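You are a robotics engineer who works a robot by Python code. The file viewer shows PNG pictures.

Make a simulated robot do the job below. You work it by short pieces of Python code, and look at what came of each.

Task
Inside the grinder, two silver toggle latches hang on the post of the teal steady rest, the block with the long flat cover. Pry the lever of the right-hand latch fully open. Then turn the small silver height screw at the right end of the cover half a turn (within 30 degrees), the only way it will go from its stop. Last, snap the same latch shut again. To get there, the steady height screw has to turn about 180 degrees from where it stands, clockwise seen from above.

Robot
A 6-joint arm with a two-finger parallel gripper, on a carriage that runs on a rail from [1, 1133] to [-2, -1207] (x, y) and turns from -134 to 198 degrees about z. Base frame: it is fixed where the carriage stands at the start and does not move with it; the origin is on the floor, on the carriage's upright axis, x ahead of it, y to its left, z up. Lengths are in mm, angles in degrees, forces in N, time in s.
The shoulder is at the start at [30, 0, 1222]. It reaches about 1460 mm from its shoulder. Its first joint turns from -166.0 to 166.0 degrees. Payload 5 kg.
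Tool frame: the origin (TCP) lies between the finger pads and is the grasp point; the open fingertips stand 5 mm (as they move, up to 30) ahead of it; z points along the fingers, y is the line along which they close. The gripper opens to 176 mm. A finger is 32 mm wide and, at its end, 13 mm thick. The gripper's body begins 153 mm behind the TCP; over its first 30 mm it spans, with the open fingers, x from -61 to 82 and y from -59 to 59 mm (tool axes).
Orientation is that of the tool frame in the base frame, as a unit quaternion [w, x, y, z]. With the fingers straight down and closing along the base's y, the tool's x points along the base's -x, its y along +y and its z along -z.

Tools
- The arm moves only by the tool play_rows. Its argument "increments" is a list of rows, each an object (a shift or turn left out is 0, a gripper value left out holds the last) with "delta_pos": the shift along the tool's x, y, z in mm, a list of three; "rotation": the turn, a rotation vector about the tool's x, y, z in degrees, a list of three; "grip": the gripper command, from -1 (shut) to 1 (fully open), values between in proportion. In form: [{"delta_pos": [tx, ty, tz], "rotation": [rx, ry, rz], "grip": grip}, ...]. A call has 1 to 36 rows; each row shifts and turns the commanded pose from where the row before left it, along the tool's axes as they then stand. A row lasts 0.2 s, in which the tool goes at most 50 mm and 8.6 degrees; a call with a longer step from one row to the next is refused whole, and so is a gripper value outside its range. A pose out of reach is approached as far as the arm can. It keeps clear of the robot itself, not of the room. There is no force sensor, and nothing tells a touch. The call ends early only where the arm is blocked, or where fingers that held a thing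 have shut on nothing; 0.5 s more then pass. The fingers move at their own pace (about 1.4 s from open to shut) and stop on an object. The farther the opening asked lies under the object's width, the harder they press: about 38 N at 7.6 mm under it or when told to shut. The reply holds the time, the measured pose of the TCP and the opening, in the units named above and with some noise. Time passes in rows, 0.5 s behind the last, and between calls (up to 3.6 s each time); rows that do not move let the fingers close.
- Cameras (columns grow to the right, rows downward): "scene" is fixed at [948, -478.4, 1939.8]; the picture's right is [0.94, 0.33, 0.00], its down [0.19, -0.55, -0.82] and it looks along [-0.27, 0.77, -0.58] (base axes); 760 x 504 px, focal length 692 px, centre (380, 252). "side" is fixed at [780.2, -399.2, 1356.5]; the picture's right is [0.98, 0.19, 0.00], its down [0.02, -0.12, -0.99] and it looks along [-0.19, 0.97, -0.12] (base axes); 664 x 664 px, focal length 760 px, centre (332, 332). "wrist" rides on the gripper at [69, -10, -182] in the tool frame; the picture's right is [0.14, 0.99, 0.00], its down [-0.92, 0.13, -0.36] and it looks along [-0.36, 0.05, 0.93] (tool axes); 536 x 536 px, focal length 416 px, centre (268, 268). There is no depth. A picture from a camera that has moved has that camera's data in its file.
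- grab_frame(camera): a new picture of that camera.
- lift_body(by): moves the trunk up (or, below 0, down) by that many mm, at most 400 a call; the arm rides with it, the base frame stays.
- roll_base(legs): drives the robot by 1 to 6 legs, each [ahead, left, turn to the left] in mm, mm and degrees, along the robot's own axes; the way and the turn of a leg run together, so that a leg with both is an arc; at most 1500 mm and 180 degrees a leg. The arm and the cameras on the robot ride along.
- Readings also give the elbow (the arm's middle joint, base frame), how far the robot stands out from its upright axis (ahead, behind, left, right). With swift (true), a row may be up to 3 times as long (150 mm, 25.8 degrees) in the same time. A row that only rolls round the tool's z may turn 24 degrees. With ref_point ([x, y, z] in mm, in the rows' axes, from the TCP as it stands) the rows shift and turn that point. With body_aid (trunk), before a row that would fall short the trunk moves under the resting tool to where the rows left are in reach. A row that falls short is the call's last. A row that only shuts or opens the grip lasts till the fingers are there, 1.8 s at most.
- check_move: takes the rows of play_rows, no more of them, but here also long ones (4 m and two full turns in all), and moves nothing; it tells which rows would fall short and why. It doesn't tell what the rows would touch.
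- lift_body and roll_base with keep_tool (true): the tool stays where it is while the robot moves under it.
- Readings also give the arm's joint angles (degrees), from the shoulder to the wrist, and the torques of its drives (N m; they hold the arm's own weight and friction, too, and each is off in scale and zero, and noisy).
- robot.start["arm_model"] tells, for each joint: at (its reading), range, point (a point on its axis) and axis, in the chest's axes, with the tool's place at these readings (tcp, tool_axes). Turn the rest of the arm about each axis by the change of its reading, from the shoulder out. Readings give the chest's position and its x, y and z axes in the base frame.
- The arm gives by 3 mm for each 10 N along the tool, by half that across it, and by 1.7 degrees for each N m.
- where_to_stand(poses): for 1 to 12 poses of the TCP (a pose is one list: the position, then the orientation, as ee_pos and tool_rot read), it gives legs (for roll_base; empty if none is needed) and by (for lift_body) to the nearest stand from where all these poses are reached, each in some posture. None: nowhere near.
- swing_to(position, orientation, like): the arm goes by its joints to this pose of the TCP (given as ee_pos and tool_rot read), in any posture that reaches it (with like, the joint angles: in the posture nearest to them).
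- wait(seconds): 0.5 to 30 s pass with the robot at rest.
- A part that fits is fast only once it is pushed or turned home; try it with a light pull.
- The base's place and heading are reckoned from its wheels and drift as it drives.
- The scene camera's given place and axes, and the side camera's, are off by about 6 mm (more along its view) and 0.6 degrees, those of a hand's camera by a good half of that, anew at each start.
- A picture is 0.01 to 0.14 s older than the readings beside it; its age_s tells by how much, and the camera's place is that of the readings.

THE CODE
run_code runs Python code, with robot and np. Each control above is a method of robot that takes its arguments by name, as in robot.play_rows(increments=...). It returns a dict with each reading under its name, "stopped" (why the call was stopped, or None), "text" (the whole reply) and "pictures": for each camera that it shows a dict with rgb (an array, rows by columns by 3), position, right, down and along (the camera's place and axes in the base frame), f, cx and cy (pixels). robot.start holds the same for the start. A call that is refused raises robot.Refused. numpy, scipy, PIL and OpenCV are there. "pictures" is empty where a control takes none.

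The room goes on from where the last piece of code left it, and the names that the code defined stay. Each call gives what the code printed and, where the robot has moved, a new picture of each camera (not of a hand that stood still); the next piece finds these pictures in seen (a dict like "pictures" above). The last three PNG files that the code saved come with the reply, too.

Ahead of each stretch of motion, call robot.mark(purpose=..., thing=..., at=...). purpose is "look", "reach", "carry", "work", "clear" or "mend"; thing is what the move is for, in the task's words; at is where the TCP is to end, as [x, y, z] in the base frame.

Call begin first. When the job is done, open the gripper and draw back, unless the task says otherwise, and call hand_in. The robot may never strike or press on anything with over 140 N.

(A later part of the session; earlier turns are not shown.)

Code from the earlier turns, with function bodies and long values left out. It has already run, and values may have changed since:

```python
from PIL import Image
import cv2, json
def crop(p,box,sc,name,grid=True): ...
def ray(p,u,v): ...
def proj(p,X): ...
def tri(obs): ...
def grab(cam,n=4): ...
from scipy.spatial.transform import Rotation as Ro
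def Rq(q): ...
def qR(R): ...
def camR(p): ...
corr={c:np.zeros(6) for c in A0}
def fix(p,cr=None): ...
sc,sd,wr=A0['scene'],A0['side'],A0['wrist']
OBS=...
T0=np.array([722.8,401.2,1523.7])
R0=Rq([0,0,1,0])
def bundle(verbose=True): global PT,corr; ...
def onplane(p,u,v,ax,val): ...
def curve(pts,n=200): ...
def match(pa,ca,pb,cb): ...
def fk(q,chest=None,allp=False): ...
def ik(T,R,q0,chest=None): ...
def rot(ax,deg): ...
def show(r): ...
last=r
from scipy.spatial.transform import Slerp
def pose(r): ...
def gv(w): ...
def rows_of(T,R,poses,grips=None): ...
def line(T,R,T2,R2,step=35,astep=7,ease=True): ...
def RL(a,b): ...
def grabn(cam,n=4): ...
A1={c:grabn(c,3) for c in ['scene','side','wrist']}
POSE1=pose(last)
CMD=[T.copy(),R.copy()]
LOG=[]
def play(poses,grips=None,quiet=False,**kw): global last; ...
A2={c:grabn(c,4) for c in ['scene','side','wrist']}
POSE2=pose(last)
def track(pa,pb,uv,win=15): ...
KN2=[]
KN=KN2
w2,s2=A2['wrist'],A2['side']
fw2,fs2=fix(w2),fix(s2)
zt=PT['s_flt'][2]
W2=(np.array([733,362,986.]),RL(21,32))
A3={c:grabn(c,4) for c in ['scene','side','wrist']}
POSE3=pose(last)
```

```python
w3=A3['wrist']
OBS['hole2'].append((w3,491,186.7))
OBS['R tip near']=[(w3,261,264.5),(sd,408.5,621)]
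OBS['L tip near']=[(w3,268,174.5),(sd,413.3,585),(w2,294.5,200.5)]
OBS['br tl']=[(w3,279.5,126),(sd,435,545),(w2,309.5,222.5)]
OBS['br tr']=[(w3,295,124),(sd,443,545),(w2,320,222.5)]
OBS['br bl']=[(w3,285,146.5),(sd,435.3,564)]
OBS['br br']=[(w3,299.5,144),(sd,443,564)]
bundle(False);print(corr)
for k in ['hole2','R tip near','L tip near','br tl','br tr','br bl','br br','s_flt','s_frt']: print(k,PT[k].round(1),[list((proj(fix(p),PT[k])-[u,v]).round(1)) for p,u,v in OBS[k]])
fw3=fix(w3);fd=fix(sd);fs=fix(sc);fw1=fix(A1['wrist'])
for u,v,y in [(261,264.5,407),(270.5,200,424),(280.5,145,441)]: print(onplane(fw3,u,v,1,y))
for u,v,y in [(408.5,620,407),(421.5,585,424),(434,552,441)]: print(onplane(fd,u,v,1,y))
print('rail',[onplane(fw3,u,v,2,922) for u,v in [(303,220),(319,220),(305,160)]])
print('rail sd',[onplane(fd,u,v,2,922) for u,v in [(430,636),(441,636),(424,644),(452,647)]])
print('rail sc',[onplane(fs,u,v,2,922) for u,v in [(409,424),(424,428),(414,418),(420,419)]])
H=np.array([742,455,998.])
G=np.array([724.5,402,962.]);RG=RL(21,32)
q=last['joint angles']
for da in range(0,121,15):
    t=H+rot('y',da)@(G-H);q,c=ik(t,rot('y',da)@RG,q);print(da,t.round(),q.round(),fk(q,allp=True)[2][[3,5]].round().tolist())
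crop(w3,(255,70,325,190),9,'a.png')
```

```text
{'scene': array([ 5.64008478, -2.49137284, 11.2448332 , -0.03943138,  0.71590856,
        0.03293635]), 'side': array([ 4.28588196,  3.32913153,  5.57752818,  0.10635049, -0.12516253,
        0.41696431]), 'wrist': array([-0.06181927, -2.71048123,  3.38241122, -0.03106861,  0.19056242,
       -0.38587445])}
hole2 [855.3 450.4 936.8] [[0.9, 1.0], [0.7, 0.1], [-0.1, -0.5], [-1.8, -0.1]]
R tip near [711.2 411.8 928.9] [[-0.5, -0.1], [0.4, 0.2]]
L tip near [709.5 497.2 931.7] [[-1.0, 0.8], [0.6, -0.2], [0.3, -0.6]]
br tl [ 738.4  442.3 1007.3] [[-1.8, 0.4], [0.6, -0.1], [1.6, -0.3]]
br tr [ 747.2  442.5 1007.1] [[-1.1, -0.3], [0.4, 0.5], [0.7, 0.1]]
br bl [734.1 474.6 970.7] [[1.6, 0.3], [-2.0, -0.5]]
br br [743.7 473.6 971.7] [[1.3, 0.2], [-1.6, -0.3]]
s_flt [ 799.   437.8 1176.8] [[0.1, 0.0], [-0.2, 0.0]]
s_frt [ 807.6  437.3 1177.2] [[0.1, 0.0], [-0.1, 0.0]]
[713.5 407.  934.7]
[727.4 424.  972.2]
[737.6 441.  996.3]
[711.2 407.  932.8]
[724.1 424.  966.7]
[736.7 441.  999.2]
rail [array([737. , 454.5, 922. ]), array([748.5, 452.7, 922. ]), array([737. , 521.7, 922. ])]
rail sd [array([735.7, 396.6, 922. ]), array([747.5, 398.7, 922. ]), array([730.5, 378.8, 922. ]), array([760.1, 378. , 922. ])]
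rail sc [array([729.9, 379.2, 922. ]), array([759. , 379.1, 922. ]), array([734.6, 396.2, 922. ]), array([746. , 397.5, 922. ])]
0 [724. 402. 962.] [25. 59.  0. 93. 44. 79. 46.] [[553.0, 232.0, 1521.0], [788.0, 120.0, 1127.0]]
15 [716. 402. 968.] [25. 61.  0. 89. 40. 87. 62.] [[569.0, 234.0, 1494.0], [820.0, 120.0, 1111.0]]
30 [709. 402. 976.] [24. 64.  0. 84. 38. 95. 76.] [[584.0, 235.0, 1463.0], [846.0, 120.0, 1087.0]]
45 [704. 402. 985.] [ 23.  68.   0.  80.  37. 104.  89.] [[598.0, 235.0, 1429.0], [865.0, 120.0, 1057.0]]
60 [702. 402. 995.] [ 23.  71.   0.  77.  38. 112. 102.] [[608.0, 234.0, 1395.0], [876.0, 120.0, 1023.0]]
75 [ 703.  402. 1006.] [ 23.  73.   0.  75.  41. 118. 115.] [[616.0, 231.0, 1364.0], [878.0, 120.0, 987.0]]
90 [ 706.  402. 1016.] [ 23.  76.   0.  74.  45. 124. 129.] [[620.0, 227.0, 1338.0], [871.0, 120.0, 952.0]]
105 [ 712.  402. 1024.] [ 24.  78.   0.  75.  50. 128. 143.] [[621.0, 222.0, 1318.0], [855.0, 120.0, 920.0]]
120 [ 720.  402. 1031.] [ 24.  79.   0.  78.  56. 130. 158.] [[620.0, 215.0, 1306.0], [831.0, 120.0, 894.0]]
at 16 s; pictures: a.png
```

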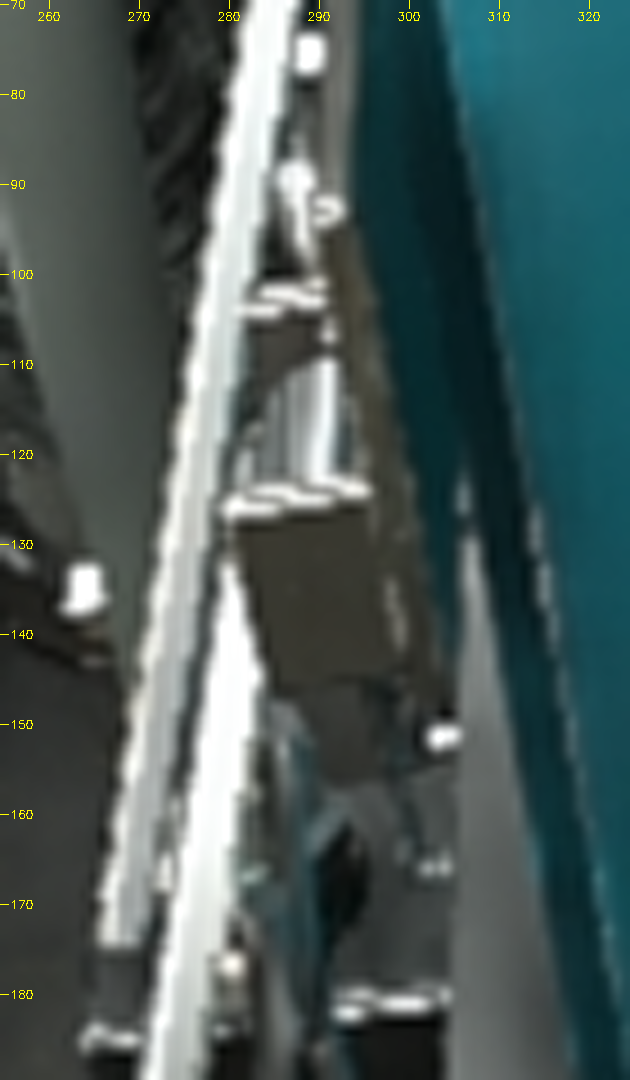

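```python
for k in ['br bl','br br']: del OBS[k]
bundle(False);print(corr)
for k in ['hole2','R tip near','L tip near','br tl','br tr','s_flt','s_frt']: print(k,PT[k].round(1),[list((proj(fix(p),PT[k])-[u,v]).round(1)) for p,u,v in OBS[k]])
fw3=fix(w3);fd=fix(sd);fs=fix(sc);fw1=fix(A1['wrist'])
yb=PT['br tl'][1]
print([onplane(fw3,u,v,1,yb) for u,v in [(279.5,126),(295,124),(285,146.5),(299.5,144)]],onplane(fw3,290,113,1,yb+20))
for u,v,y in [(261,264.5,410),(270.5,200,427),(280.5,145,443)]:
    X=onplane(fw3,u,v,1,y);print(X,(POSE3[1].T@(X-POSE3[0])).round(1))
H=np.array([743.5,455,1000.])
C=np.array([719.5,428,951.])  # fingertip centre
for b in (18,24):
  q=last['joint angles']
  for da in range(0,121,15):
    Rr=RL(21+da,b);t=H+rot('y',da)@(C-H)-30*Rr[:,2];q,c=ik(t,Rr,q);print(b,da,t.round(),q.round(),fk(q,allp=True)[2][[3,5]].round().tolist())
```

```text
{'scene': array([ 5.28168769, -2.57524831, 10.58933262, -0.05117327,  0.73900092,
        0.00662239]), 'side': array([ 3.7788712 ,  3.01245437,  5.11088663,  0.0626316 , -0.08682419,
        0.37132321]), 'wrist': array([-0.126906  , -2.64573627,  3.11090069, -0.0418346 ,  0.21903751,
       -0.40584027])}
hole2 [855.7 450.8 936.2] [[1.1, 0.8], [0.6, -0.0], [-0.0, -0.6], [-1.6, 0.1]]
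R tip near [711.4 412.  928.3] [[-0.2, -0.1], [0.2, 0.1]]
L tip near [709.7 497.4 931.1] [[-0.7, 1.1], [0.4, -0.3], [0.4, -0.6]]
br tl [ 738.6  442.4 1007. ] [[-1.3, 0.7], [0.5, -0.3], [1.7, -0.4]]
br tr [ 747.4  442.6 1006.9] [[-0.8, -0.1], [0.2, 0.2], [0.8, 0.0]]
s_flt [ 799.2  438.1 1176.5] [[0.2, 0.0], [-0.2, 0.0]]
s_frt [ 807.8  437.6 1176.9] [[0.1, 0.0], [-0.2, 0.0]]
[array([ 739.4,  442.4, 1007.3]), array([ 747.8,  442.4, 1006.9]), array([739.6, 442.4, 993.9]), array([747.9, 442.4, 994. ])] [ 743.1  462.4 1001.6]
[712.3 410.  930.8] [-24.4  -1.4  72.2]
[726.5 427.  969.4] [19.5 -1.9 65.1]
[737.2 443.  994.9] [51.5 -1.  64.1]
18 0 [723. 399. 960.] [29. 64.  0. 93. 52. 87. 41.] [[560.0, 192.0, 1470.0], [760.0, 83.0, 1056.0]]
18 15 [713. 399. 966.] [28. 65.  0. 91. 49. 91. 56.] [[566.0, 194.0, 1459.0], [774.0, 83.0, 1050.0]]
18 30 [705. 399. 975.] [28. 66.  0. 89. 47. 96. 71.] [[572.0, 195.0, 1446.0], [785.0, 83.0, 1040.0]]
18 45 [700. 399. 986.] [ 28.  67.   0.  87.  47. 101.  86.] [[578.0, 196.0, 1432.0], [794.0, 83.0, 1028.0]]
18 60 [698. 399. 998.] [ 27.  68.   0.  86.  47. 105. 100.] [[583.0, 195.0, 1418.0], [800.0, 83.0, 1014.0]]
18 75 [ 699.  399. 1010.] [ 27.  70.   0.  85.  48. 109. 114.] [[587.0, 194.0, 1405.0], [802.0, 83.0, 999.0]]
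18 90 [ 703.  399. 1021.] [ 27.  71.   0.  85.  51. 113. 129.] [[589.0, 192.0, 1393.0], [799.0, 83.0, 984.0]]
18 105 [ 710.  399. 1030.] [ 28.  72.   0.  85.  54. 115. 144.] [[590.0, 189.0, 1384.0], [793.0, 83.0, 970.0]]
18 120 [ 719.  399. 1038.] [ 28.  72.   0.  86.  57. 117. 159.] [[590.0, 185.0, 1377.0], [784.0, 83.0, 958.0]]
24 0 [724. 401. 962.] [27. 61.  0. 93. 48. 84. 43.] [[556.0, 208.0, 1494.0], [772.0, 96.0, 1089.0]]
24 15 [715. 401. 969.] [27. 63.  0. 90. 45. 90. 59.] [[567.0, 211.0, 1476.0], [794.0, 96.0, 1078.0]]
24 30 [708. 401. 977.] [26. 65.  0. 87. 43. 96. 73.] [[577.0, 212.0, 1455.0], [813.0, 96.0, 1062.0]]
24 45 [703. 401. 987.] [ 26.  67.   0.  84.  43. 102.  87.] [[586.0, 213.0, 1432.0], [827.0, 96.0, 1042.0]]
24 60 [701. 401. 998.] [ 26.  69.   0.  82.  43. 108. 101.] [[594.0, 212.0, 1409.0], [835.0, 96.0, 1019.0]]
24 75 [ 702.  401. 1009.] [ 25.  71.   0.  80.  45. 113. 115.] [[600.0, 209.0, 1388.0], [837.0, 96.0, 995.0]]
24 90 [ 706.  401. 1020.] [ 26.  73.   0.  80.  48. 118. 129.] [[603.0, 206.0, 1369.0], [832.0, 96.0, 971.0]]
24 105 [ 712.  401. 1029.] [ 26.  74.   0.  81.  52. 121. 144.] [[604.0, 202.0, 1355.0], [822.0, 96.0, 949.0]]
24 120 [ 721.  401. 1036.] [ 26.  75.   0.  82.  57. 123. 159.] [[604.0, 197.0, 1346.0], [806.0, 96.0, 931.0]]
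at 16 s; pictures: none, as the robot has not moved
```

```python
C=np.array([720,430,952.]);B=24
RG=RL(21,B);G=C-30*RG[:,2]
robot.mark(purpose='reach',thing='lever of the right-hand latch',at=G.round().tolist())
play(line(*CMD,G,RG,step=13))
A4={c:grabn(c,2) for c in ['wrist']}; POSE4=pose(last)
crop(A4['wrist'],(190,90,370,360),4,'a.png')
```

```text
t 17.2 stopped None pos [724.2, 402.2, 962.2] rot [-0.487, 0.655, 0.511, 0.271] w 15.9 
 q [26.8, 61.3, 0.0, 93.3, 48.8, 83.8, 43.3] tq [0.85, -78.41, 1.54, -8.15, 1.06, 2.75, 0.19] elbow [555.8, 211.6, 1496.3] base [-1.0, 478.1, -0.7] chest [1.4, 480.1, 1221.9]
 err [-0.2 -0.4 -1.2] [ 0.01  0.15 -0.26] stopped None
at 17 s; pictures: scene, wrist, side, a.png
```

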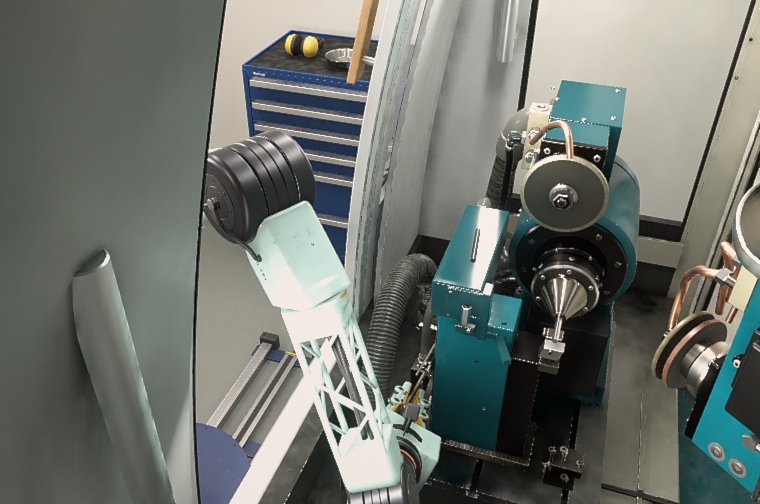

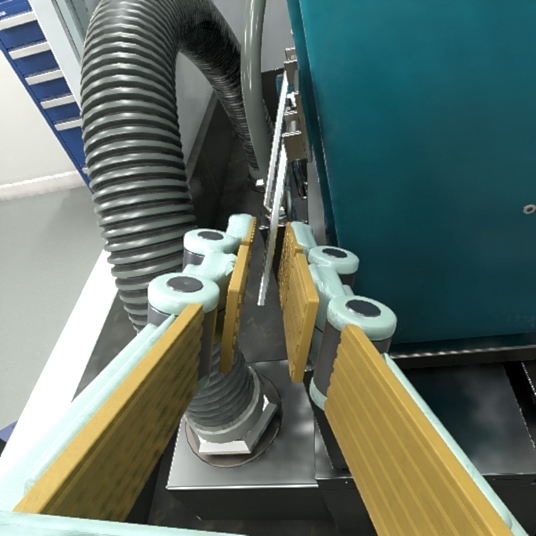

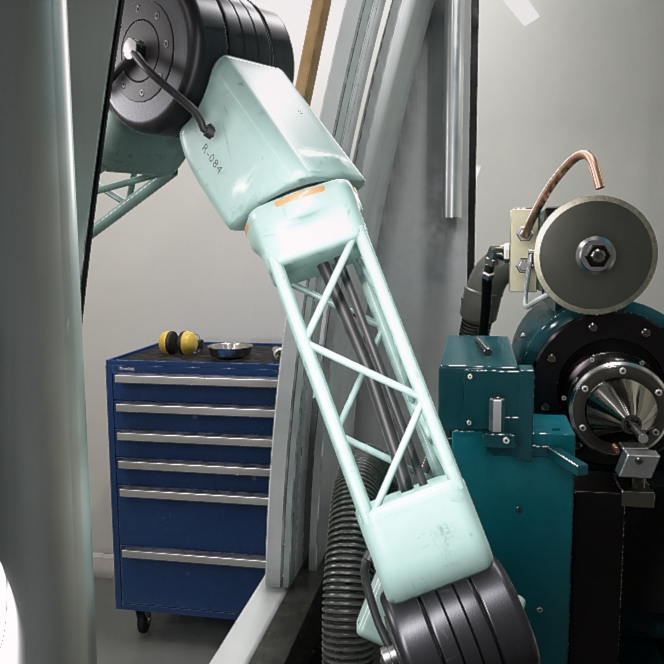

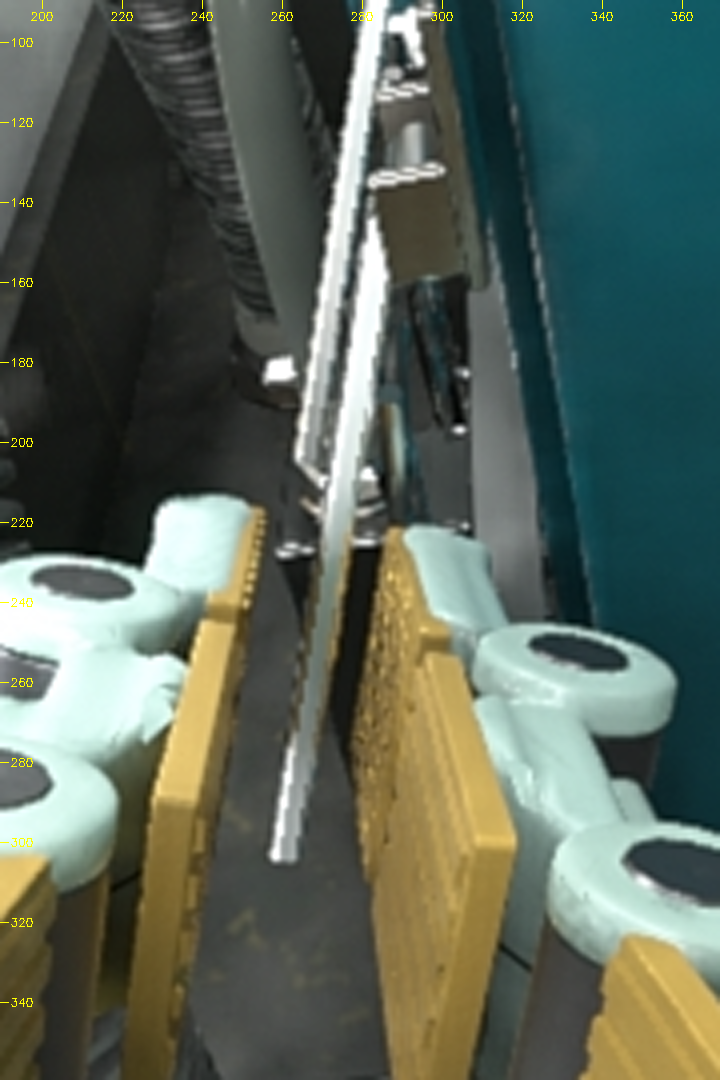

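```python
def lpose(da,off=-5.5,b=None,back=0):
    b=B if b is None else b
    Rr=RL(21+da,b); c=H+rot('y',da)@(C-H)+off*Rr[:,1]
    return c-(30+back)*Rr[:,2],Rr
def jac(q):
    T_,R_=fk(q);J=[]
    for i in range(7):
        q2=np.array(q,float);q2[i]+=.01;t,r_=fk(q2);J.append(np.r_[(t-T_)/1000,Ro.from_matrix(r_@R_.T).as_rotvec()]/np.radians(.01))
    return np.array(J).T
def terr(): 
    t,R_=pose(last);return (CMD[1].T@(t-CMD[0])).round(1)
robot.mark(purpose='work',thing='lever of the right-hand latch',at=lpose(32)[0].round().tolist())
play([lpose(1,-4)]+[lpose(a) for a in (4,8,12,16,20,24,28,32)])
print(terr())
A5=grabn('wrist',2);POSE5=pose(last)
crop(A5,(170,90,390,360),4,'a.png')
```

```text
t 19.3 stopped None pos [706.0, 402.9, 982.5] rot [-0.607, 0.704, 0.359, 0.078] w 15.9 
 q [25.5, 64.8, 0.0, 86.7, 42.9, 96.3, 75.2] tq [-0.27, -80.98, 0.68, -7.97, 0.87, 3.21, 0.06] elbow [576.1, 212.2, 1461.2] base [-1.0, 478.1, -0.7] chest [1.3, 480.2, 1221.9]
 err [ 1.4  0.3 -1. ] [-0.37  0.08  0.07] stopped None
[0.6 1.6 0.1]
at 19 s; pictures: scene, wrist, side, a.png
```

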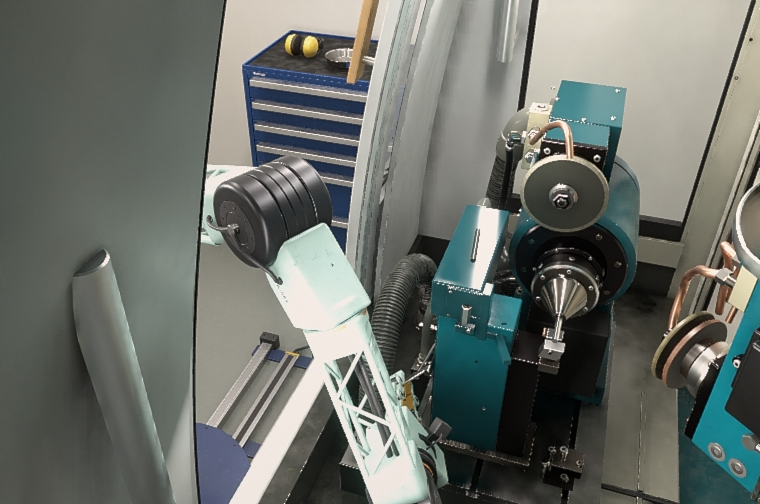

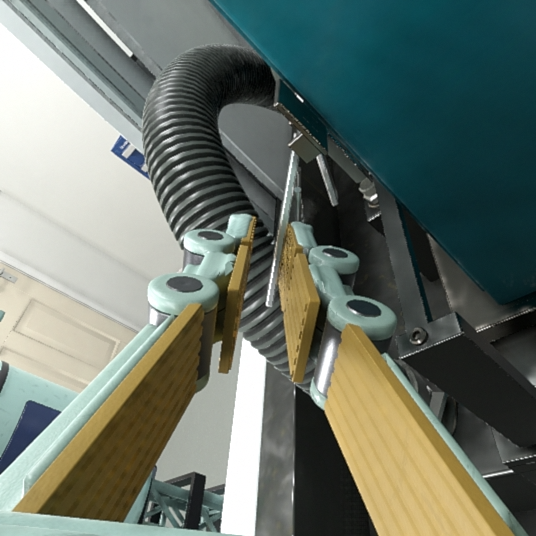

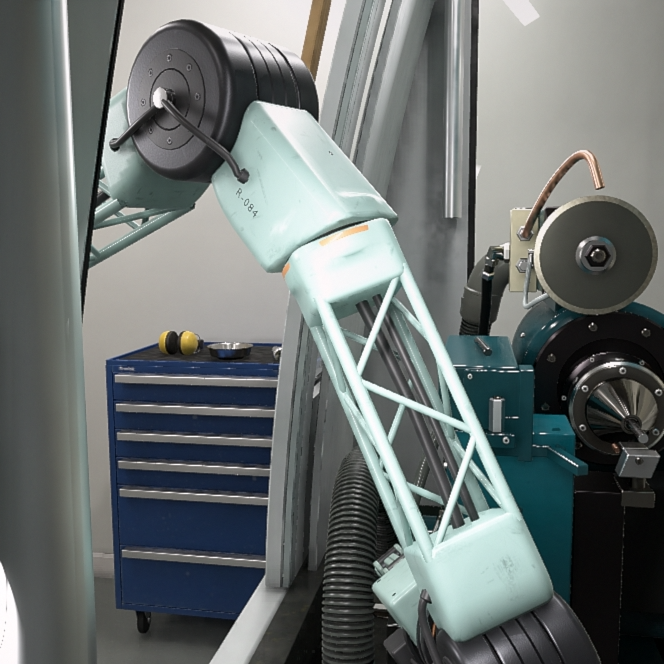

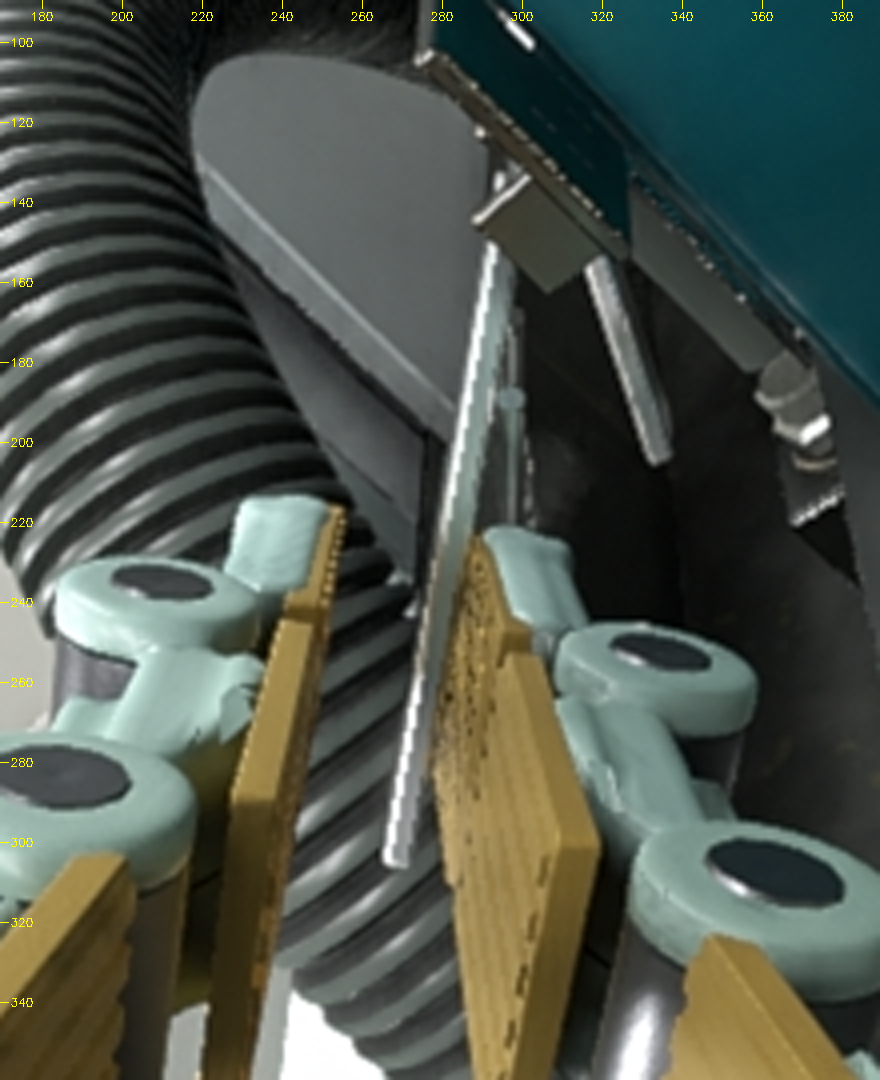

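```python
da=32;STEPS=[]
robot.mark(purpose='work',thing='lever of the right-hand latch',at=lpose(72)[0].round().tolist())
def levercols(p):
    g=p['rgb'].astype(float).min(2)
    return [int(255+np.argmax(g[v,255:285])) for v in (285,295)]
while da<72:
    play([lpose(da+5),lpose(da+10)],quiet=True);da+=10
    e=terr();p=grabn('wrist',1);STEPS.append((da,p,pose(last)))
    print(da,e,last['joint torques'],last['grip_width'],last['joint angles'])
    if last['stopped'] or e[1]>2.2 or last['grip_width']>16.5: break
ims=[cv2.resize(p['rgb'][100:330,230:350],None,fx=3,fy=3,interpolation=cv2.INTER_CUBIC) for _,p,_ in STEPS]
Image.fromarray(np.hstack(ims)).save('a.png')
```

```text
err [-0.8 -0.9 -0.5] [-0.35 -0.   -0.08] stopped None
42 [-1.2  0.1 -0.4] [0.43, -80.75, 1.06, -7.71, 0.8, 3.39, 0.22] 15.9 [25.2, 66.3, 0.0, 84.8, 42.7, 100.6, 84.7]
 err [-0.1 -0.1 -2.1] [-0.09 -0.06 -0.17] stopped None
52 [-0.7  2.   0.2] [-0.45, -82.39, 1.06, -8.75, 1.19, 3.22, 0.1] 15.9 [25.1, 67.7, 0.0, 83.1, 42.8, 104.8, 93.8]
 err [ 1.   0.5 -1.2] [-0.26 -0.35  0.04] stopped None
62 [1.  1.3 0.1] [-0.09, -88.51, 1.03, -8.45, 2.46, 6.29, 0.22] 17.2 [24.9, 69.2, 0.0, 81.7, 43.5, 108.6, 103.1]
at 22 s; pictures: scene, wrist, side, a.png
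```

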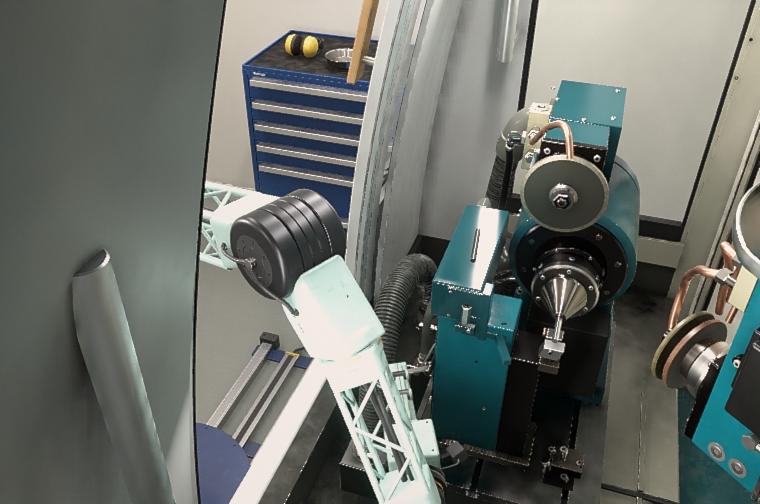

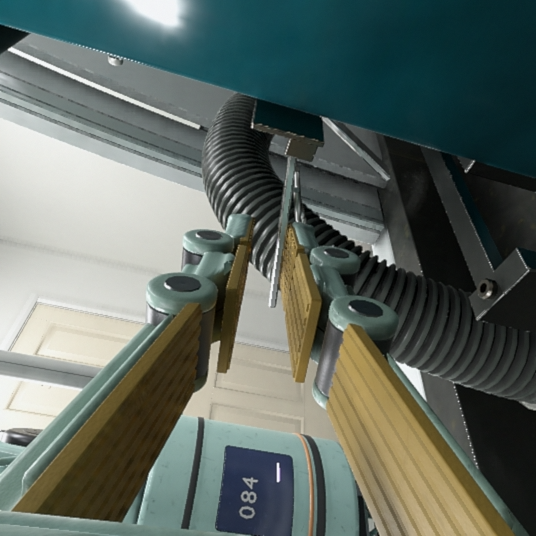

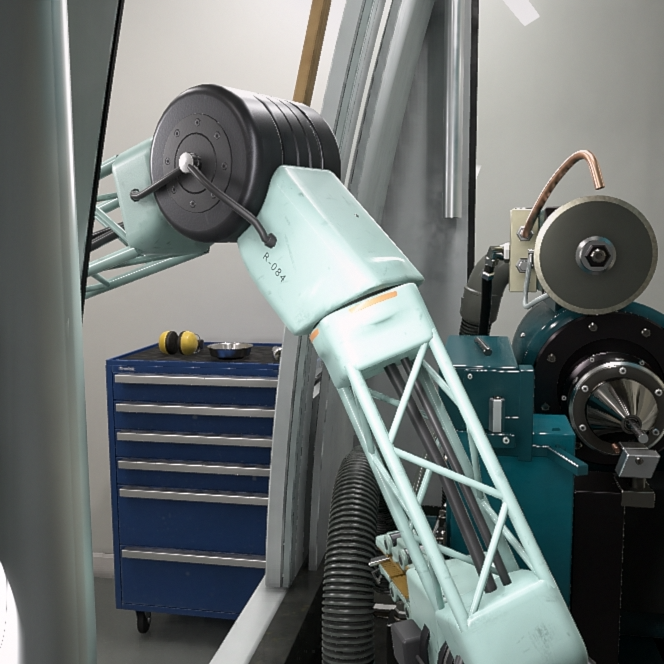

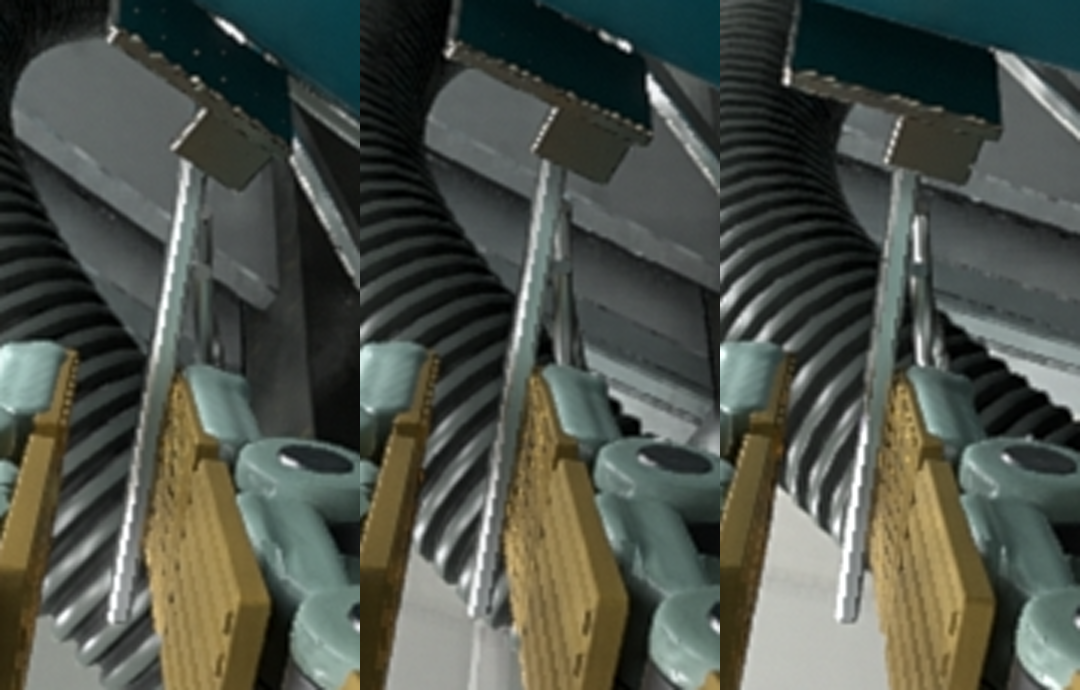

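```python
def force(tq,tq0,q):
    J=jac(q)[:3]; w=np.array([1,.5,0,1,3,3,3.]); d=np.array(tq)-np.array(tq0)
    return np.linalg.lstsq(J.T*w[:,None],d*w,rcond=None)[0].round(1)
play([lpose(63.5),lpose(65)]);print(terr())
tq0=[0,-83,1.05,-8.7,1.0,3.3,0.15]
print(force(LOG[-2][2]['joint torques'],tq0,last['joint angles']),force(last['joint torques'],tq0,last['joint angles']))
p=grabn('wrist',2);STEPS.append((65,p,pose(last)))
ims=[]
for d,p,_ in STEPS[1:]:
    im=cv2.resize(p['rgb'][100:330,230:350],None,fx=4,fy=4,interpolation=cv2.INTER_CUBIC)
    for a in (50,55,60,65):
        uv=(proj(fix(p),H+rot('y',a)@(np.array([711.4,412,929])-H))-[230,100]+.5)*4
        cv2.circle(im,tuple(int(x) for x in uv),2,(255,0,0),-1);cv2.putText(im,str(a),(int(uv[0])-8,int(uv[1])+18),0,.4,(255,0,0))
    uv=(proj(fix(p),PT['br tl'])-[230,100]+.5)*4;cv2.circle(im,tuple(int(x) for x in uv),2,(255,0,0),-1)
    ims.append(im)
Image.fromarray(np.hstack(ims)).save('a.png')
```

```text
t 22.5 stopped None pos [703.0, 403.1, 1003.7] rot [-0.681, 0.7, 0.175, -0.12] w 18.3 
 q [24.8, 69.6, 0.0, 81.2, 43.6, 109.4, 105.6] tq [-0.42, -96.59, 1.07, -8.29, 3.47, 9.21, 0.39] elbow [596.4, 214.0, 1406.2] base [-1.0, 478.1, -0.7] chest [2.2, 480.5, 1221.7]
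 err [ 1.1  0.5 -3.7] [-0.58 -0.68  0.1 ] stopped None
[1.  3.7 0.1]
[0.8 0.6 9.8] [ 0.7  1.1 19.5]
at 22 s; pictures: scene, wrist, side, a.png
```

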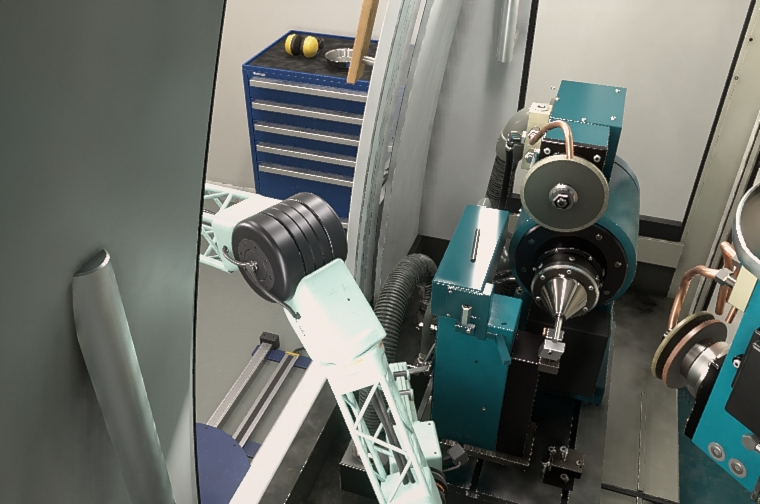

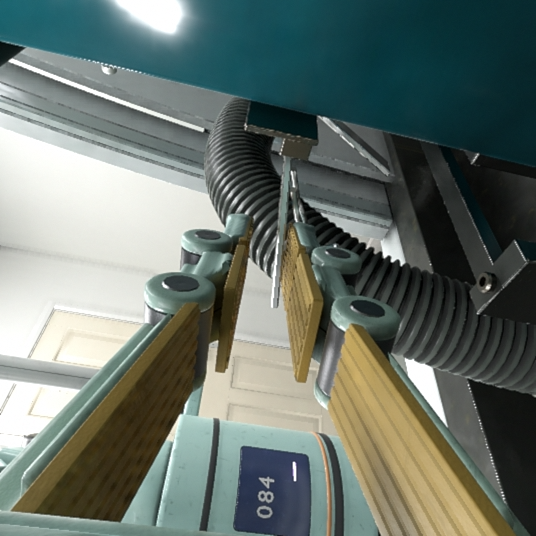

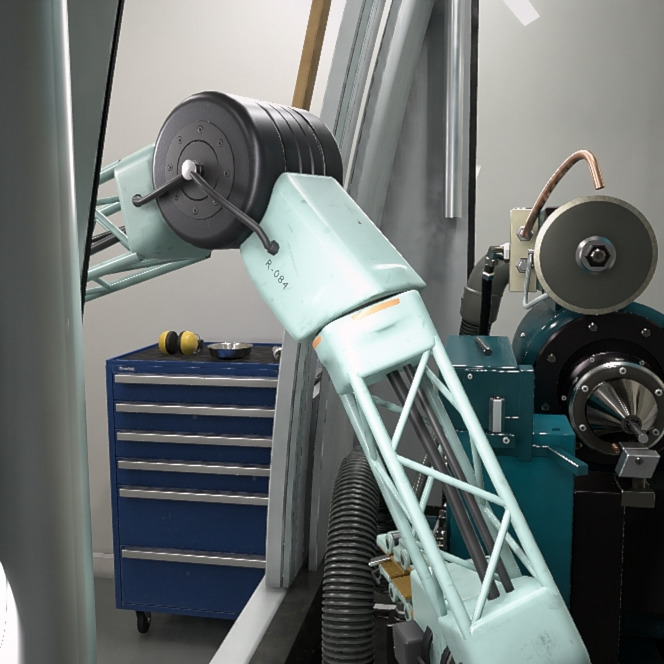

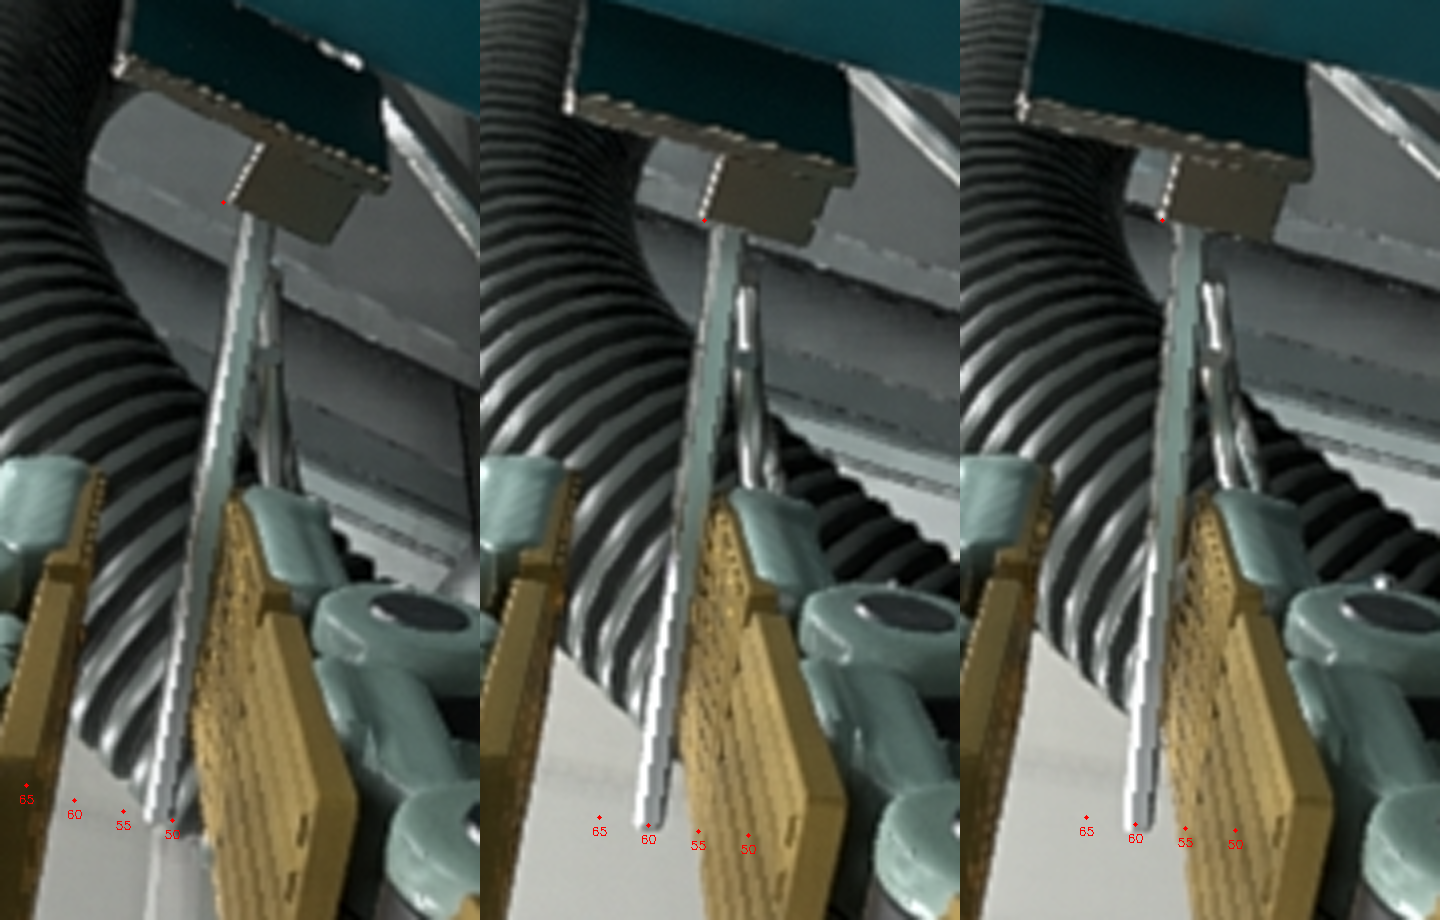

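```python
S=np.array([803.6,445.8,1162.]);PIT=45;WS=110
def RS(p=PIT):
    z=np.array([0,np.cos(np.radians(p)),-np.sin(np.radians(p))]);x=np.array([1.,0,0]);return np.array([x,np.cross(z,x),z]).T
def tipz(w): return 30-88+np.sqrt(88**2-(w/2-26.3)**2)
EDGE=np.array([0,WS/2,tipz(WS)])
def spose(dx,y,z=1162): return np.array([S[0]+dx,y,z])-RS()@EDGE,RS()
def bez(P,n):
    P=np.array(P,float);from scipy.special import comb
    t=np.linspace(0,1,400)[:,None];m=len(P)-1
    c=sum(comb(m,i)*t**i*(1-t)**(m-i)*P[i] for i in range(m+1))
    L=np.r_[0,np.cumsum(np.linalg.norm(np.diff(c,axis=0),axis=1))]
    w=np.ones(n);w[0]=.7;w[-1]=.35;w[-2]=.7;ss=np.cumsum(w)/w.sum()
    return np.array([np.interp(ss*L[-1],L,c[:,k]) for k in range(3)]).T,np.minimum(ss,1)
BOX={'cover':([741,447,1143],[843,716,1213]),'post':([750,450,800],[890,560,1143]),'screw':([789,431,1123],[824,450,1179]),'arm':([850,390,1105],[897,450,1124]),'rod':([785,520,1210],[802,630,1225]),'lever':([660,408,980],[745,465,1010]),'rail':([729,378,780],[761,600,923]),'hose':([605,412,750],[668,520,1000])}
def clear(T,R,w):
    z=tipz(w);P=[(x,sg*(w/2+o),zz) for x in(-16,0,16) for sg in(-1,1) for o,zz in((0,z),(13,z),(0,z-20),(19,z-12))]+[(x,sg*(w/2+o),zz) for x in(-20,20) for sg in(-1,1) for o in (0,26) for zz in(z-40,z-85)]+[(x,y,-153) for x in(-61,90) for y in(-66,66)]
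    P=T+np.array(P)@R.T
    return min((round(float(np.linalg.norm(np.maximum(0,np.maximum(np.array(a)-P,P-np.array(b))),axis=1).min())),k) for k,(a,b) in BOX.items())
pA=[lpose(60,-1),lpose(60,0,back=10),lpose(60,0,back=28)]
Ta,Ra=pA[-1];Tb,Rb=spose(13,424,1163)
c,ss=bez([Ta,Ta-45*Ra[:,2],[800,330,1200],Tb+[0,-55,8],Tb],12)
sl=Slerp([0,1],Ro.from_matrix([Ra,Rb]))
pB=[(t,sl(x).as_matrix()) for t,x in zip(c,ss)]
path=pA+pB;gr=[16]*3+[16,16,30,46,62,78,94,110,110,110,110,110]
q=last['joint angles']
for (t,r_),w in zip(path,gr):
    q,_=ik(t,r_,q);print(t.round(),q.round(),fk(q,allp=True)[2][3].round().tolist(),clear(t,r_,w))
print(robot.check_move(increments=rows_of(*CMD,path,gr))['text'])
```

```text
[702. 403. 999.] [ 25.  69.   0.  82.  43. 108. 101.] [594.0, 213.0, 1410.0] (0, 'lever')
[706. 393. 999.] [ 26.  70.   0.  80.  43. 109. 102.] [594.0, 208.0, 1405.0] (0, 'lever')
[ 713.  377. 1000.] [ 27.  70.   0.  78.  43. 110. 103.] [592.0, 200.0, 1398.0] (0, 'lever')
[ 723.  364. 1010.] [ 27.  69.   0.  78.  43. 109. 105.] [583.0, 194.0, 1414.0] (13, 'lever')
[ 735.  354. 1034.] [ 28.  66.   0.  78.  44. 107. 108.] [571.0, 193.0, 1446.0] (25, 'lever')
[ 747.  350. 1059.] [ 28.  63.   0.  79.  44. 104. 112.] [557.0, 197.0, 1480.0] (37, 'lever')
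[ 758.  349. 1086.] [ 28.  59.   0.  80.  45. 102. 115.] [544.0, 204.0, 1514.0] (51, 'screw')
[ 768.  350. 1112.] [ 28.  56.   0.  81.  45.  99. 118.] [529.0, 215.0, 1547.0] (39, 'screw')
[ 779.  355. 1138.] [ 28.  53.   0.  82.  45.  96. 122.] [514.0, 228.0, 1579.0] (27, 'screw')
[ 789.  362. 1163.] [ 27.  50.   0.  83.  45.  93. 126.] [499.0, 245.0, 1609.0] (24, 'screw')
[ 799.  373. 1187.] [ 26.  46.   0.  84.  45.  90. 129.] [483.0, 264.0, 1637.0] (22, 'cover')
[ 808.  391. 1207.] [ 24.  43.   0.  85.  45.  86. 133.] [468.0, 287.0, 1664.0] (23, 'cover')
[ 815.  416. 1219.] [ 22.  40.   0.  87.  44.  81. 137.] [454.0, 312.0, 1688.0] (31, 'cover')
[ 816.  435. 1221.] [ 20.  38.   0.  89.  44.  77. 139.] [444.0, 330.0, 1702.0] (15, 'screw')
[ 817.  445. 1220.] [ 19.  38.   0.  90.  44.  75. 140.] [440.0, 340.0, 1709.0] (7, 'screw')
every row is in reach
at 22 s; pictures: scene, wrist, side
```

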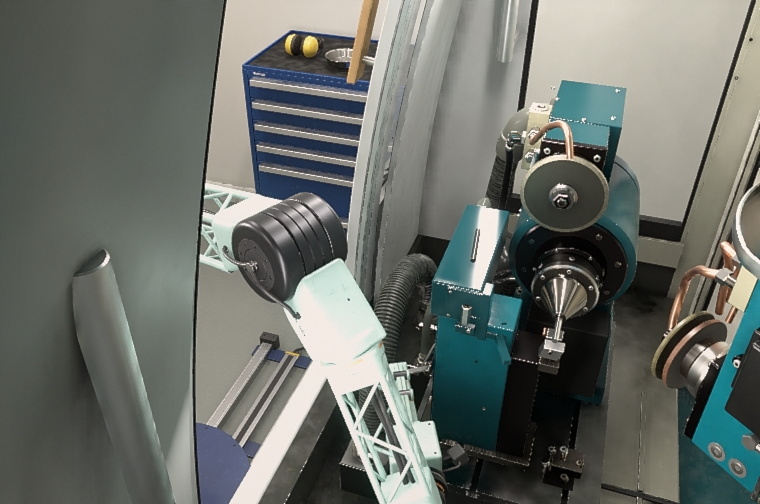

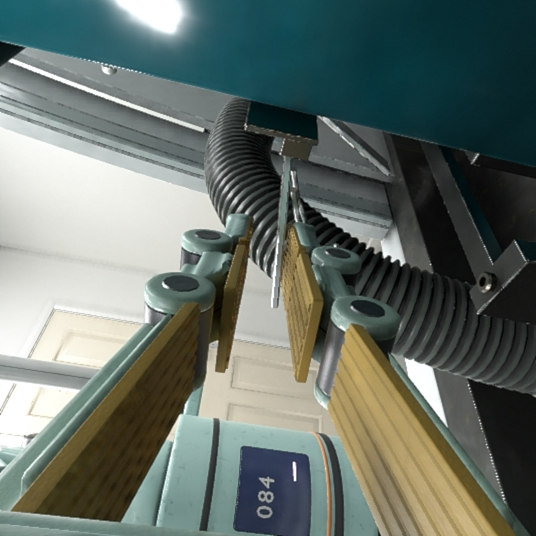

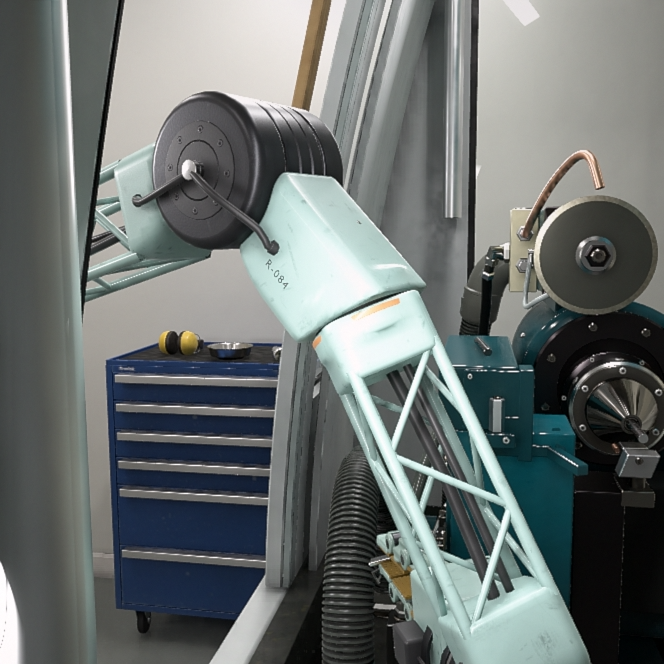

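```python
robot.mark(purpose='clear',thing='lever of the right-hand latch',at=Ta.round().tolist())
play(pA,quiet=True)
A6=grabn('wrist',2);POSE6=pose(last)
assert not last['stopped']
robot.mark(purpose='reach',thing='height screw',at=Tb.round().tolist())
play(pB,[None,None,WS]+[None]*9)
A7={c:grabn(c,4) for c in ['scene','side','wrist']}; POSE7=pose(last);TQ7=np.array(last['joint torques'])
crop(A6,(170,70,390,360),3,'a.png')
print([ (a,proj(fix(A6),H+rot('y',a)@(np.array([711.4,412,929])-H)).round(1)) for a in (55,60)])
u,v=proj(fix(A7['wrist']),S).astype(int);print(u,v)
crop(A7['wrist'],(u-70,v-70,u+70,v+70),7,'b.png')
```

```text
err [ 0.6 -0.5  0.5] [ 0.02 -0.11  0.07] stopped None
t 26.5 stopped None pos [816.8, 445.5, 1220.1] rot [-0.381, 0.925, 0.001, 0.0] w 109.9 
 q [18.5, 37.7, 0.0, 90.3, 43.7, 75.2, 140.4] tq [0.86, -68.86, 1.3, -15.71, 1.58, 0.97, 0.0] elbow [439.6, 337.3, 1710.4] base [-1.0, 478.1, -0.7] chest [0.5, 479.9, 1221.6]
 err [0.2 0.4 0.4] [-0.23 -0.04  0.11] stopped None
[(55, array([270.5, 282.8])), (60, array([259.4, 281.2]))]
332 276
at 26 s; pictures: scene, wrist, side, a.png, b.png
```

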